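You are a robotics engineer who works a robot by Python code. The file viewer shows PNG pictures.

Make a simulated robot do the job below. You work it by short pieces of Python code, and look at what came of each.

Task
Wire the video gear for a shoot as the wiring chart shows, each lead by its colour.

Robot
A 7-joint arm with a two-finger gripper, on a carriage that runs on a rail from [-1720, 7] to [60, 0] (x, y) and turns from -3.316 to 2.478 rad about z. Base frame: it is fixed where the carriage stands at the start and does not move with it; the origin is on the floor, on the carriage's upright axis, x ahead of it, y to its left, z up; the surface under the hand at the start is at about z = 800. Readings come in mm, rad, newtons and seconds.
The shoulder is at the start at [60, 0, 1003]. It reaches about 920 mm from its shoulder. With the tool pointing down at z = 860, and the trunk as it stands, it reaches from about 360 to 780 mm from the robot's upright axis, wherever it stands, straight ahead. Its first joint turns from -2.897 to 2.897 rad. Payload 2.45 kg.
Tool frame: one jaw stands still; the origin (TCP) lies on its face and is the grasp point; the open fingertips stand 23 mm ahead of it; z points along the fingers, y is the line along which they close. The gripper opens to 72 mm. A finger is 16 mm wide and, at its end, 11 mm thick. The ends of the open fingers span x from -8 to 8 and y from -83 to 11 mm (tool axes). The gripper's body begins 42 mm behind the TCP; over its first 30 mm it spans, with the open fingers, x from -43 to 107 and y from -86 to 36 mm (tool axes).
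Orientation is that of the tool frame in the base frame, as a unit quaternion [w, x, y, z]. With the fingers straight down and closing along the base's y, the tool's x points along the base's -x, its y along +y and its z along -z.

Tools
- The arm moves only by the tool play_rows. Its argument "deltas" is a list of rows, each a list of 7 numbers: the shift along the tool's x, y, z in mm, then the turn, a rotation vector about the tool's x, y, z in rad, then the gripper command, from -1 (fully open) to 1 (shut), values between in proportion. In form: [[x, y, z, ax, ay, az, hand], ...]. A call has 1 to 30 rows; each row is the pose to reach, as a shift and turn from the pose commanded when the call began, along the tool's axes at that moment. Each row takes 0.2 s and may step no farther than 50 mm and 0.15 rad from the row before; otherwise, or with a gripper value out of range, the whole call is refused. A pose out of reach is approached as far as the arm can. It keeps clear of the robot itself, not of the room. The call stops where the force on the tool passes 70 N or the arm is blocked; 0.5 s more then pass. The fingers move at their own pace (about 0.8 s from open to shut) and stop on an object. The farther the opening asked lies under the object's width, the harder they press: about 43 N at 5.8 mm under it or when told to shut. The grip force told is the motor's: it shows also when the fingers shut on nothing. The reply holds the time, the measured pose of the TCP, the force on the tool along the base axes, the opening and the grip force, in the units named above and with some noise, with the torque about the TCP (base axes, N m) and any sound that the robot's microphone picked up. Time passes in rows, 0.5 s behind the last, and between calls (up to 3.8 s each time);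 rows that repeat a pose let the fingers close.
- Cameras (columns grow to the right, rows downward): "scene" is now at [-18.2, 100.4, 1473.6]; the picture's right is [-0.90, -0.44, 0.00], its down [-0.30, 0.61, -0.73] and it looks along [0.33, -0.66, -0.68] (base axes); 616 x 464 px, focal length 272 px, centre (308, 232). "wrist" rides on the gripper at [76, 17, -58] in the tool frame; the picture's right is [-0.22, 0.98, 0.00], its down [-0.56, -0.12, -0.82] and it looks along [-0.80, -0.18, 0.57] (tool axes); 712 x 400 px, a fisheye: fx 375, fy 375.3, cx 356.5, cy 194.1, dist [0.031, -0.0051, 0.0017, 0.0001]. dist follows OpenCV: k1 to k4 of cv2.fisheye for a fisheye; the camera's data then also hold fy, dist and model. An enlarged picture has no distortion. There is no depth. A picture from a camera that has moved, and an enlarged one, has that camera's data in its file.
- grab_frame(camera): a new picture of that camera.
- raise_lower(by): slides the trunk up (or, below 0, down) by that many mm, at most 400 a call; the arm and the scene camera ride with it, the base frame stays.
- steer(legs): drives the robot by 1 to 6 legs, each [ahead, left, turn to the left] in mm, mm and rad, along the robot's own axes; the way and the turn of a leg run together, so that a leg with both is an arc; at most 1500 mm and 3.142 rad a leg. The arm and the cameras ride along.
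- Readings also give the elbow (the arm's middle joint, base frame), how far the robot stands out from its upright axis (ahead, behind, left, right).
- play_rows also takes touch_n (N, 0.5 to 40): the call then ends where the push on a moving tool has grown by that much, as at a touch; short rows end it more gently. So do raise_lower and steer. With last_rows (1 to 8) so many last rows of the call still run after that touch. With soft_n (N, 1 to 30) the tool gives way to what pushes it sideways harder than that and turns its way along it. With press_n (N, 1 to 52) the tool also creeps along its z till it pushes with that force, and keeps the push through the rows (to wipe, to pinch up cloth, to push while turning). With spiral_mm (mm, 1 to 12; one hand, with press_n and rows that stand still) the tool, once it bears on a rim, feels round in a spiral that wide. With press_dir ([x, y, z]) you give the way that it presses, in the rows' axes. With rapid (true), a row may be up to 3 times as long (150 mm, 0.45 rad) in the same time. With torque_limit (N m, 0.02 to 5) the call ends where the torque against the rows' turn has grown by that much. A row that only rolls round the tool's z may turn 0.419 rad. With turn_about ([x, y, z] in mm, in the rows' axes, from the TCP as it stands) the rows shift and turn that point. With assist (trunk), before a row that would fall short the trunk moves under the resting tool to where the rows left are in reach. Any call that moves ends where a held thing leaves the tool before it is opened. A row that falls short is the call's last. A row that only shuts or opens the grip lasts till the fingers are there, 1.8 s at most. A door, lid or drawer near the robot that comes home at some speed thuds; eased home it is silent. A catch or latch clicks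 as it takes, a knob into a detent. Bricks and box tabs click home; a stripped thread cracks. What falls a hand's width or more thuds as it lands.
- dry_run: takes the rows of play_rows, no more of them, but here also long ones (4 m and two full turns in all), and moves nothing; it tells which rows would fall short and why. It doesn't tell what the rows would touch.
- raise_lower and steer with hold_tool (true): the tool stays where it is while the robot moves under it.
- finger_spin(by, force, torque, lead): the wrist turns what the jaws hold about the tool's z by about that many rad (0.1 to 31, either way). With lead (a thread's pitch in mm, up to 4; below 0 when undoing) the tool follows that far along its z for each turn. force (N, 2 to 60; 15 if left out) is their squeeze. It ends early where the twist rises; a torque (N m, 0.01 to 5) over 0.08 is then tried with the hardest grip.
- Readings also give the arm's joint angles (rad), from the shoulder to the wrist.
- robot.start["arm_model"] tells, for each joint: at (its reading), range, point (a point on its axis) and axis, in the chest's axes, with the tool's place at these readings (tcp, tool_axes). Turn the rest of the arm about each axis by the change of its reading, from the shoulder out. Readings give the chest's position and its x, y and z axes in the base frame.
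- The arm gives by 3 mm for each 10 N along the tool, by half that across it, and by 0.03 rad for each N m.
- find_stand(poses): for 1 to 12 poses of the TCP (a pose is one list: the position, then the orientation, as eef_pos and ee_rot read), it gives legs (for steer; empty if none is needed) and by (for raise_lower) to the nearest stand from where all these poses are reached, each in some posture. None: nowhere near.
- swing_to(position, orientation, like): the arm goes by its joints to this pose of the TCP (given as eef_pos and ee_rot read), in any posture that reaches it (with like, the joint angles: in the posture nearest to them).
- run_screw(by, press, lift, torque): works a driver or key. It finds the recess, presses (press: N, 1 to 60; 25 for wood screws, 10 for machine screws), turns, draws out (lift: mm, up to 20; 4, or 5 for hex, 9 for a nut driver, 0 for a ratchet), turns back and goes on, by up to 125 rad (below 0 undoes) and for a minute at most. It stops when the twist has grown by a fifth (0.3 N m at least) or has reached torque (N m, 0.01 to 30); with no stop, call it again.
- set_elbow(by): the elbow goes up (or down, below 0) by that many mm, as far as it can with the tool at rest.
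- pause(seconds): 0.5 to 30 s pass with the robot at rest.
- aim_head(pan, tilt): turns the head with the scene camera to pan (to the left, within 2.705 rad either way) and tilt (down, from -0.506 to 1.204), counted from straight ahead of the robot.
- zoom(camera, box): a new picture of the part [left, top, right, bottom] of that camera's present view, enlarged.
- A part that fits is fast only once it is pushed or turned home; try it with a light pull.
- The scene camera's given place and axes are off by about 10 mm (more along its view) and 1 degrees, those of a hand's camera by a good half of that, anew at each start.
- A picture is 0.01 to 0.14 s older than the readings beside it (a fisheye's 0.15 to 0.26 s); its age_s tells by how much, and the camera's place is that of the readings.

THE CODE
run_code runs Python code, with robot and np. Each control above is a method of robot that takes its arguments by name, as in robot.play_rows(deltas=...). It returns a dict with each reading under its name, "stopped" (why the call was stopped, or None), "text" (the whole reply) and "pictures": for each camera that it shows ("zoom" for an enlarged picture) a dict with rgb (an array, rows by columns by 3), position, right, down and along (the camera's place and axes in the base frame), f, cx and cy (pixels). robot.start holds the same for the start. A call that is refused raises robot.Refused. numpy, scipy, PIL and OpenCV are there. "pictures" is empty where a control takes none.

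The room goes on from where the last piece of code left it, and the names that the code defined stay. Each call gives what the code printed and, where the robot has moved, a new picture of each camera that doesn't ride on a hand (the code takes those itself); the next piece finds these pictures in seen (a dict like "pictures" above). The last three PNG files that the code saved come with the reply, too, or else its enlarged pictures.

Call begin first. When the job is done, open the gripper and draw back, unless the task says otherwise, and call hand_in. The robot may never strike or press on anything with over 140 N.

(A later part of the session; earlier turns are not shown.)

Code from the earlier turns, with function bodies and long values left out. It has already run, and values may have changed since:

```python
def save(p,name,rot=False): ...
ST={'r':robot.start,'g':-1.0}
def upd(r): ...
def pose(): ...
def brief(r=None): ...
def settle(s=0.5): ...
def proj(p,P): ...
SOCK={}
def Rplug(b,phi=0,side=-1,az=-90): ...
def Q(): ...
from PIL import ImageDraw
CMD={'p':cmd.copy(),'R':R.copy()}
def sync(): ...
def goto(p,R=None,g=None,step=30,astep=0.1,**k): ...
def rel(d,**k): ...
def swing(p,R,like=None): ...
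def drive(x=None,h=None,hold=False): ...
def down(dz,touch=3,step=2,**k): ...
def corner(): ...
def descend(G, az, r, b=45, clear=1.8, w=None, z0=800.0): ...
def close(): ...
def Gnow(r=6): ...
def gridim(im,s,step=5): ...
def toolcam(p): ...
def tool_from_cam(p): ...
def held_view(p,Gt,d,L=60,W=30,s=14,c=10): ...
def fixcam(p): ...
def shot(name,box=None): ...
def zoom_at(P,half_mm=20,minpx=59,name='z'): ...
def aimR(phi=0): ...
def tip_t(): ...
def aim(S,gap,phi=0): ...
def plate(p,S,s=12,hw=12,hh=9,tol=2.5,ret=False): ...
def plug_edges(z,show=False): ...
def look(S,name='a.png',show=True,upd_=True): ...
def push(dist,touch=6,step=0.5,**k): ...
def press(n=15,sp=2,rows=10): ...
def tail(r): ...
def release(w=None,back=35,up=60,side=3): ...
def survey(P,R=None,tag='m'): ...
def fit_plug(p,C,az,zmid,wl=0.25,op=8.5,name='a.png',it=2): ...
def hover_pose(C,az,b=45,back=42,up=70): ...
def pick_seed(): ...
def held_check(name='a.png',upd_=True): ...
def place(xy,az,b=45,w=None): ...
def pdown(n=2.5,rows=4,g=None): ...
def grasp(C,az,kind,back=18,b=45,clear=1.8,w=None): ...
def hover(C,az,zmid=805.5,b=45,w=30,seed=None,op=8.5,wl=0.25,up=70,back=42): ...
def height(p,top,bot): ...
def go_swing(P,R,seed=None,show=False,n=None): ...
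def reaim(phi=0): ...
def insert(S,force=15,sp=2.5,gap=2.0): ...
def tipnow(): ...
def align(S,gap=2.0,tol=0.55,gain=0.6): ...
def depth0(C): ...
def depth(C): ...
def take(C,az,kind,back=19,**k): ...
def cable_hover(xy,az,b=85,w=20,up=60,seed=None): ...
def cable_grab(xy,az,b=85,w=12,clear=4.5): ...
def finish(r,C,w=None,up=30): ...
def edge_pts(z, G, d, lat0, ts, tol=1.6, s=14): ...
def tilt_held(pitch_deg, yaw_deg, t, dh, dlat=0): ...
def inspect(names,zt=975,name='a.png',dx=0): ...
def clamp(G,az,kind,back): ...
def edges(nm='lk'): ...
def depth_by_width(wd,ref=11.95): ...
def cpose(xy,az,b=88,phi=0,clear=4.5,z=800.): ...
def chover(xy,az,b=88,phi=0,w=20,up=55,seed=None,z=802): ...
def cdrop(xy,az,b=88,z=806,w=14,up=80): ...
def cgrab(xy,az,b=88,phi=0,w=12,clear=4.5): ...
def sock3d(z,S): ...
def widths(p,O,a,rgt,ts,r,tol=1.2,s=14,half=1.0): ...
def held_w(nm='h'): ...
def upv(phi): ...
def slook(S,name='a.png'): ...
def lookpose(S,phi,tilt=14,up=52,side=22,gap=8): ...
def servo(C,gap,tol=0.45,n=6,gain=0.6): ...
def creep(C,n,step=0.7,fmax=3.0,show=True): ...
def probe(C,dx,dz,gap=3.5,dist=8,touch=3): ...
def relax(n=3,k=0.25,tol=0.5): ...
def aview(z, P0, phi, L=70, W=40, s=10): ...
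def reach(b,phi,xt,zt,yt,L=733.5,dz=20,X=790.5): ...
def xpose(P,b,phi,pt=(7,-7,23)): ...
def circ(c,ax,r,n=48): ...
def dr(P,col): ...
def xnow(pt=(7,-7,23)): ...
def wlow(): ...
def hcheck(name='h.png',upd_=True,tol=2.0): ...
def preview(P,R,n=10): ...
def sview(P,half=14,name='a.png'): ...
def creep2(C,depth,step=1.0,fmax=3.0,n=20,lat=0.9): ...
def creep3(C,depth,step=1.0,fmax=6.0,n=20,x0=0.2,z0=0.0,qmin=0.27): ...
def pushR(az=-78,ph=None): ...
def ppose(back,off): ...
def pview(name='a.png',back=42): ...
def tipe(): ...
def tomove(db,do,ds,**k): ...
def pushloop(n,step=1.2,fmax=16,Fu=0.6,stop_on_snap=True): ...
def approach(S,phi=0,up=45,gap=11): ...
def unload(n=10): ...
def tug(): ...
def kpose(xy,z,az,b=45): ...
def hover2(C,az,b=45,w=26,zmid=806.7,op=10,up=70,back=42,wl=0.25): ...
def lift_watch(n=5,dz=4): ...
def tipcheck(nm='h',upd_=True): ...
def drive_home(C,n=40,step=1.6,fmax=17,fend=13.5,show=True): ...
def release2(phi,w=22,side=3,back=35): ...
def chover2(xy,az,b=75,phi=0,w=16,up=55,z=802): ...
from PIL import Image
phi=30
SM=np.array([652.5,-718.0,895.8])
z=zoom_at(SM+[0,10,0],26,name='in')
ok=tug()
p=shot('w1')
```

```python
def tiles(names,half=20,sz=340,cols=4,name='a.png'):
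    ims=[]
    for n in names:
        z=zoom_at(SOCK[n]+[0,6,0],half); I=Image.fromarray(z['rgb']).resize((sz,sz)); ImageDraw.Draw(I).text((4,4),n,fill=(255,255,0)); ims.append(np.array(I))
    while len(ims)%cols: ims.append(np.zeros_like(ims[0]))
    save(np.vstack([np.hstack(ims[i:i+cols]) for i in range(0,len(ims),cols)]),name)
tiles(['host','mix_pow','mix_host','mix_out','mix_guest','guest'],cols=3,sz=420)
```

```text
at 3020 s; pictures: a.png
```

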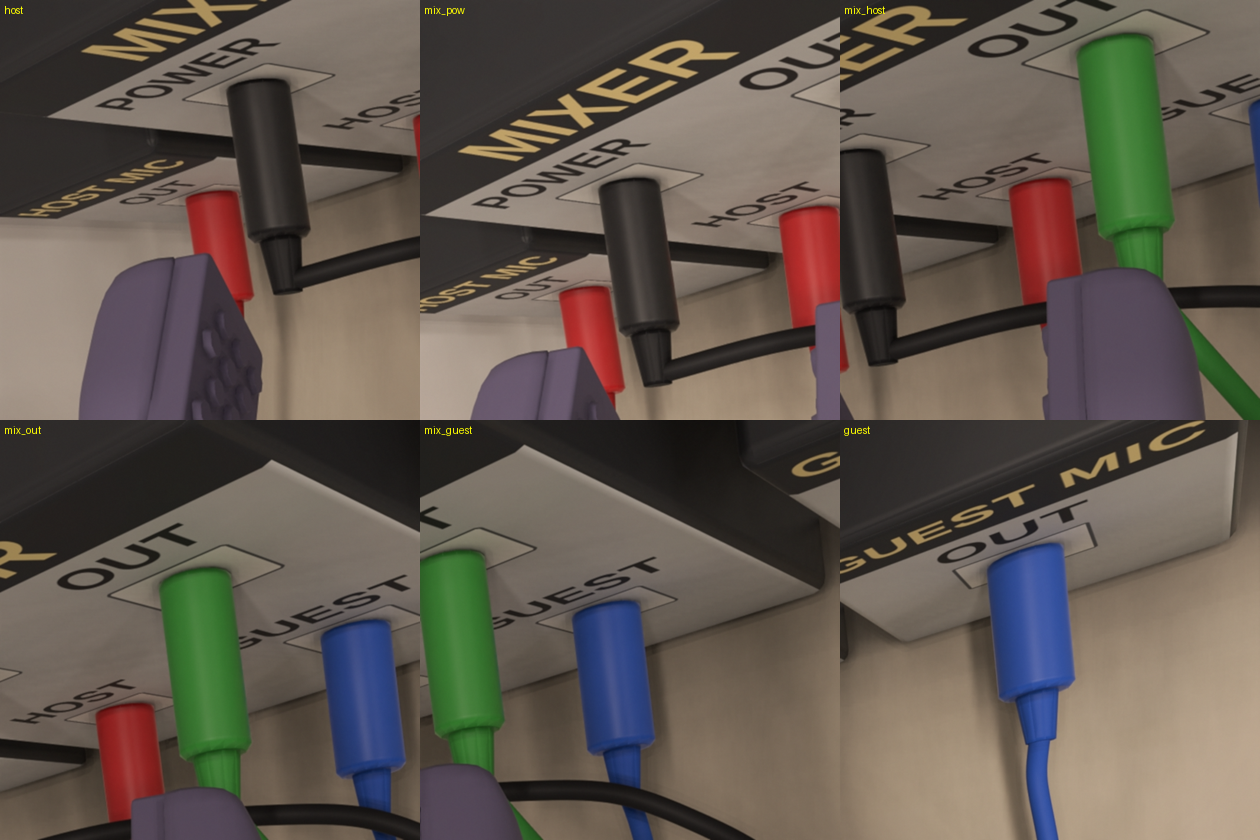

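```python
R0=CMD['R']; r=goto(CMD['p']+[-50,50,35],R0,step=12,touch_n=5); brief(r)
P=np.array([420,-610,1000.]); R=Rplug(45,0); preview(P,R,6)
```

```text
t 3023.4 pos [563.1, -599.5, 1009.5] q [-0.124, -0.541, 0.696, -0.456] F [0.2, 0.3, -0.3] M [-0.01, 0.02, -0.01] w 22.0 0.1 stop None
[ 0.14  0.65  0.11  1.47 -1.42  0.45 -1.22] 0.0 tip [ 550.14 -642.97  997.03]
[ 0.18  0.63  0.13  1.5  -1.36  0.49 -1.38] 0.0 tip [ 525.44 -644.5   993.91]
[ 0.22  0.62  0.15  1.52 -1.32  0.54 -1.52] 0.0 tip [ 500.6  -646.02  990.88]
[ 0.25  0.6   0.17  1.54 -1.3   0.59 -1.64] 0.0 tip [ 475.64 -647.52  987.94]
[ 0.28  0.59  0.17  1.56 -1.28  0.64 -1.76] 0.0 tip [ 450.56 -649.01  985.11]
[ 0.3   0.57  0.17  1.58 -1.28  0.68 -1.86] 0.0 tip [ 425.38 -650.48  982.39]
at 3023 s; pictures: scene
```

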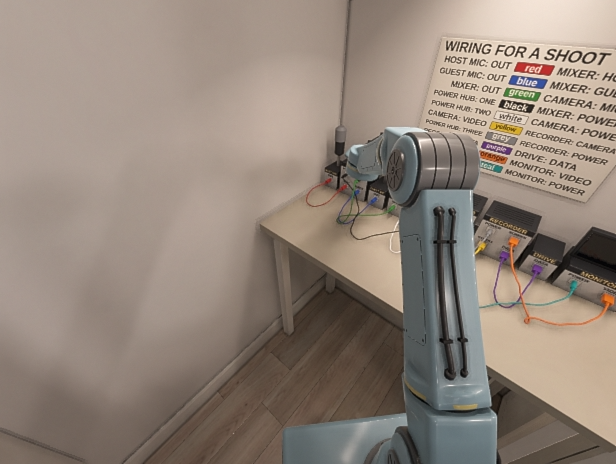

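```python
P=np.array([375,-625,985.]); R=Rplug(40,0)
r=goto(P,R,g=-1,step=15,touch_n=5); brief(r); settle()
p=shot('w1'); save(p,'b.png')
tiles(['cam_mic','cam_pow','cam_vid','hub1','hub2','hub4','hub3'],cols=4,sz=340)
```

```text
t 3031.4 pos [376.5, -624.7, 986.1] q [-0.298, -0.64, 0.643, -0.298] F [-0.2, 0.3, 0.3] M [0.0, 0.01, 0.0] w 71.7 0.1 stop None
at 3032 s; pictures: scene, b.png, a.png
```

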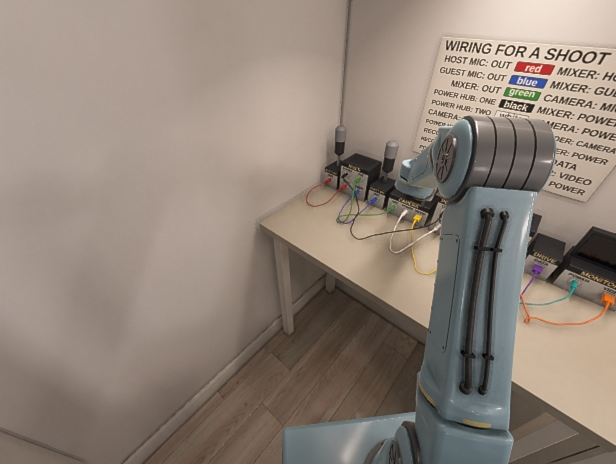

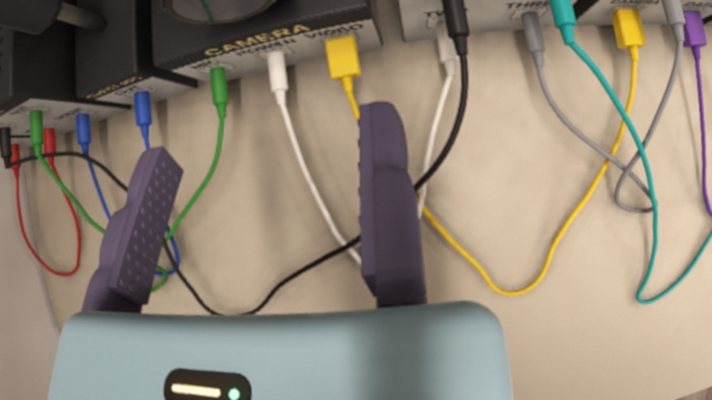

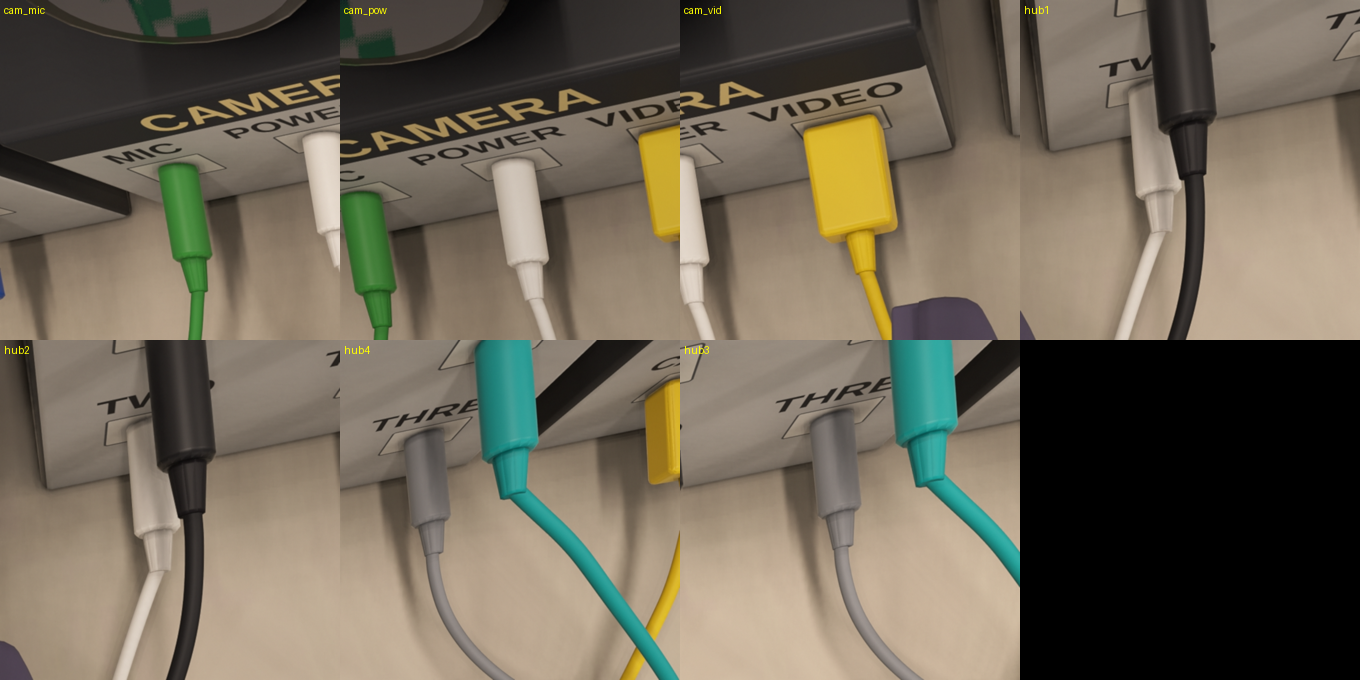

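```python
r=goto(np.array([375,-630,1010.]),Rplug(33,0),step=10,touch_n=5)
drive(x=-75); settle(); print(pose()[0])
tiles(['hub1','hub4','rec_pow','rec_cam','rec_scr','rec_data'],cols=3,sz=380,name='a.png')
drive(x=-330); settle(); print(pose()[0])
tiles(['rec_scr','rec_data','drive','mon_pow','mon_vid'],cols=3,sz=380,name='b.png')
p=shot('w1'); save(p,'c.png')
```

```text
carriage [-73.8   0.1 952.5] -0.755412812762295
[ 241.3 -629.7 1009.7]
carriage [-324.6    1.6  952.7] -0.7529369841781027
[  -8.6 -627.7 1010.1]
at 3039 s; pictures: scene, a.png, b.png, c.png
```

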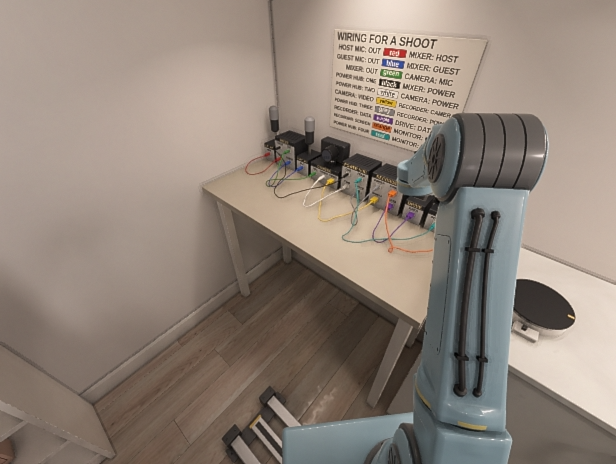

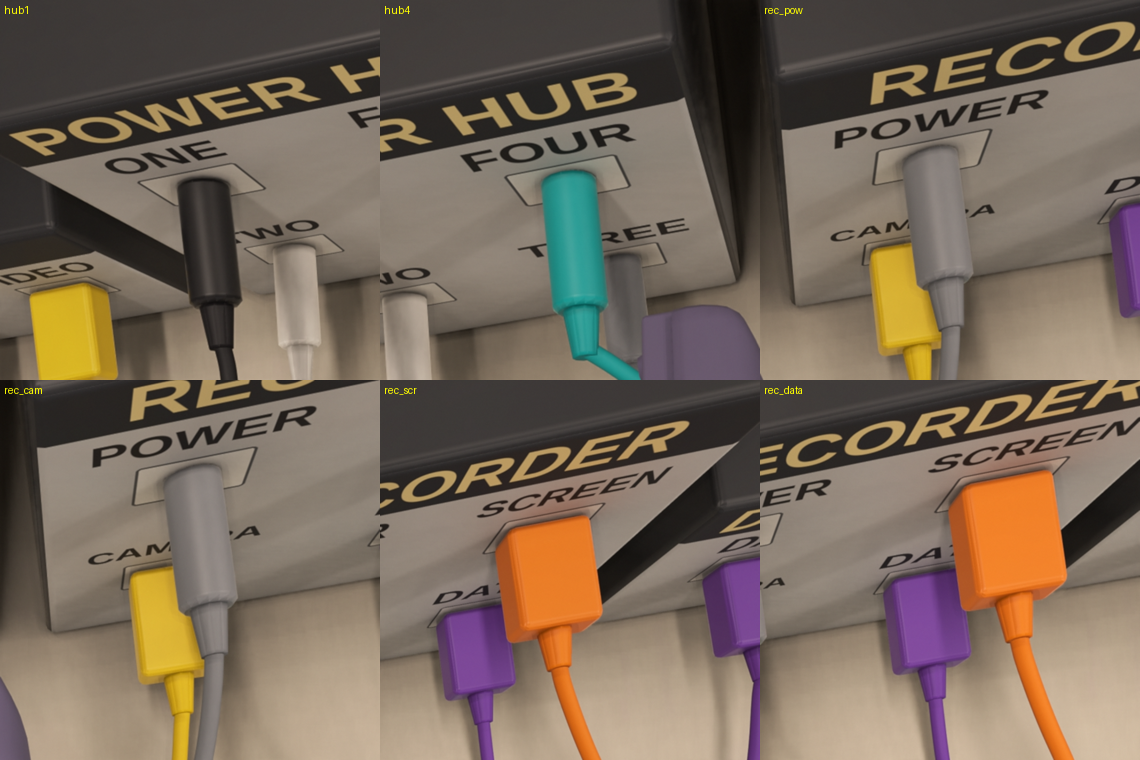

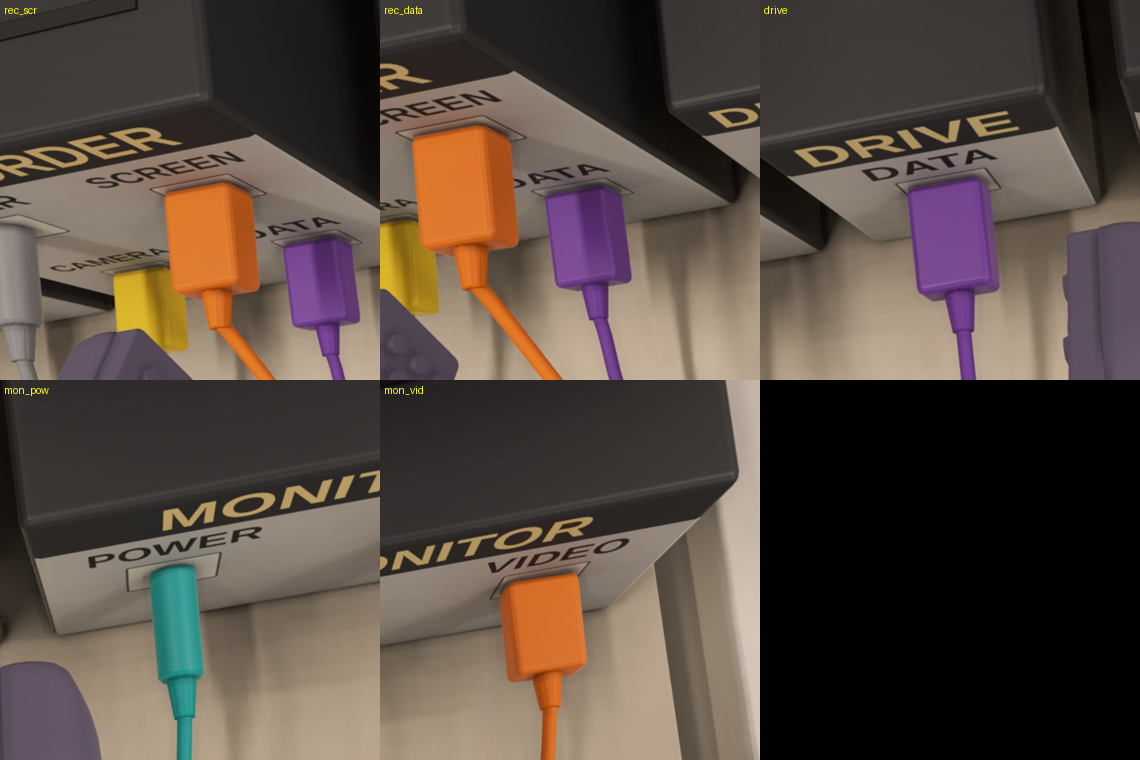

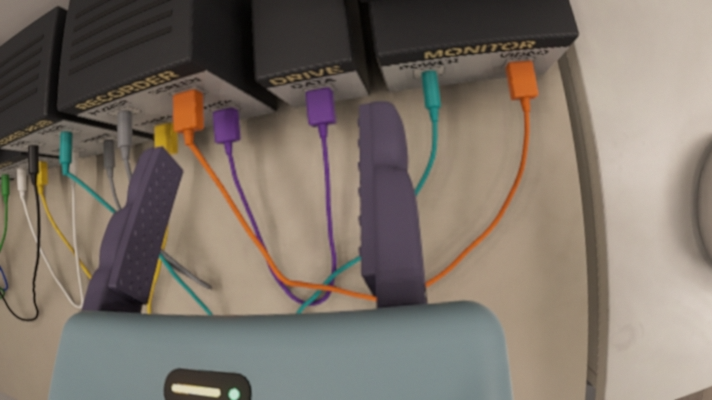

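```python
r=goto(CMD['p']+[0,110,70],CMD['R'],step=15,touch_n=5); brief(r)
drive(h=0.25); print(pose()[0],Q(),ST['r']['gripper_width'])
r=upd(robot.aim_head(pan=-1.15,tilt=0.55)); r=upd(robot.pause(seconds=3))
s=robot.grab_frame(camera='scene')['pictures']['scene']
def sbox(P1,P2,m=8):
    uv=proj(s,np.array([P1,P2],float)); l,t=uv.min(0)-m; rr,b=uv.max(0)+m
    return [int(max(0,l)),int(max(0,t)),int(min(616,rr)),int(min(464,b))]
print(proj(s,np.array([[830,-716,1040],[-170,-520,800],[300,-850,1200]],float)))
```

```text
t 3045.8 pos [-7.6, -517.6, 1079.6] q [0.338, 0.623, -0.62, 0.337] F [0.2, 0.0, 0.0] M [0.02, 0.0, 0.03] w 71.7 0.0 stop None
carriage [-325.4    2.1  952.6] 0.23784770803246008
[ 282.9  -16.7 1081. ] [ 0.09  0.26 -0.04  1.93 -1.59  0.66 -1.48] 71.7
[[218.08 158.97]
 [377.58 307.82]
 [319.46 135.62]]
at 3054 s; pictures: scene
```

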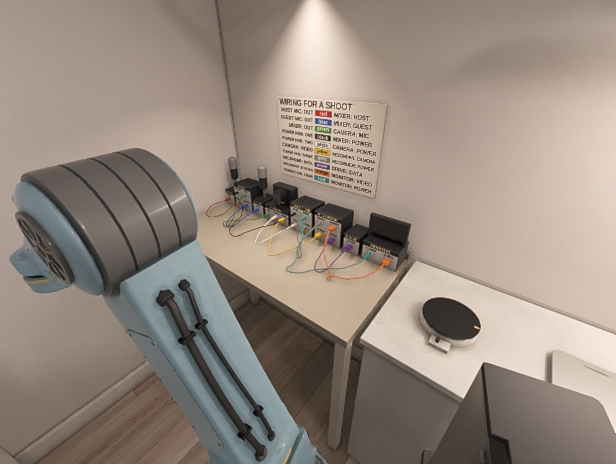

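```python
save(robot.zoom(camera='scene',box=[262,92,406,200])['pictures']['zoom'],'a.png')
save(robot.zoom(camera='scene',box=[198,152,330,260])['pictures']['zoom'],'b.png')
save(robot.zoom(camera='scene',box=[280,188,416,290])['pictures']['zoom'],'c.png')
```

```text
at 3054 s; pictures: a.png, b.png, c.png
```

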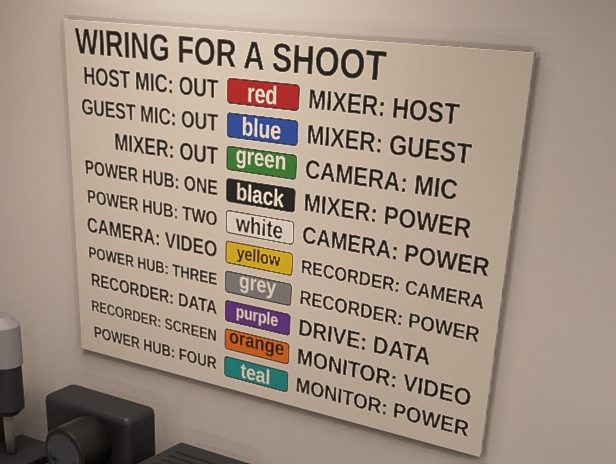

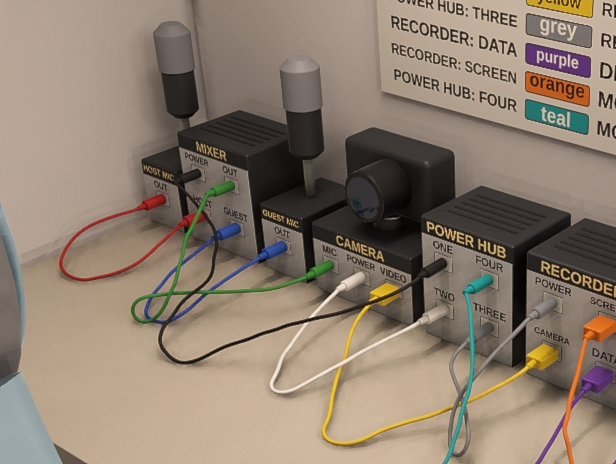

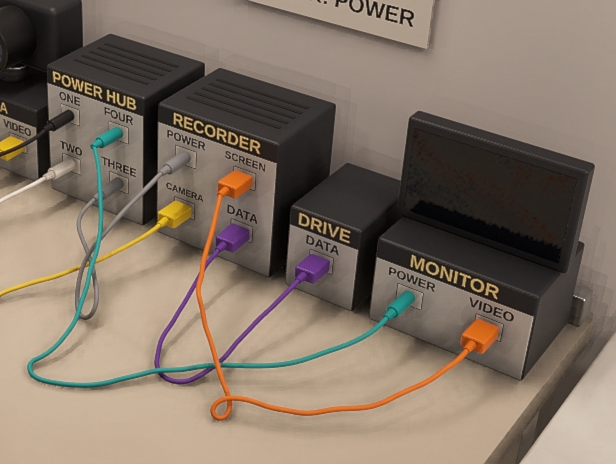

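Request:
hand_in()

```text
Handed in.
```

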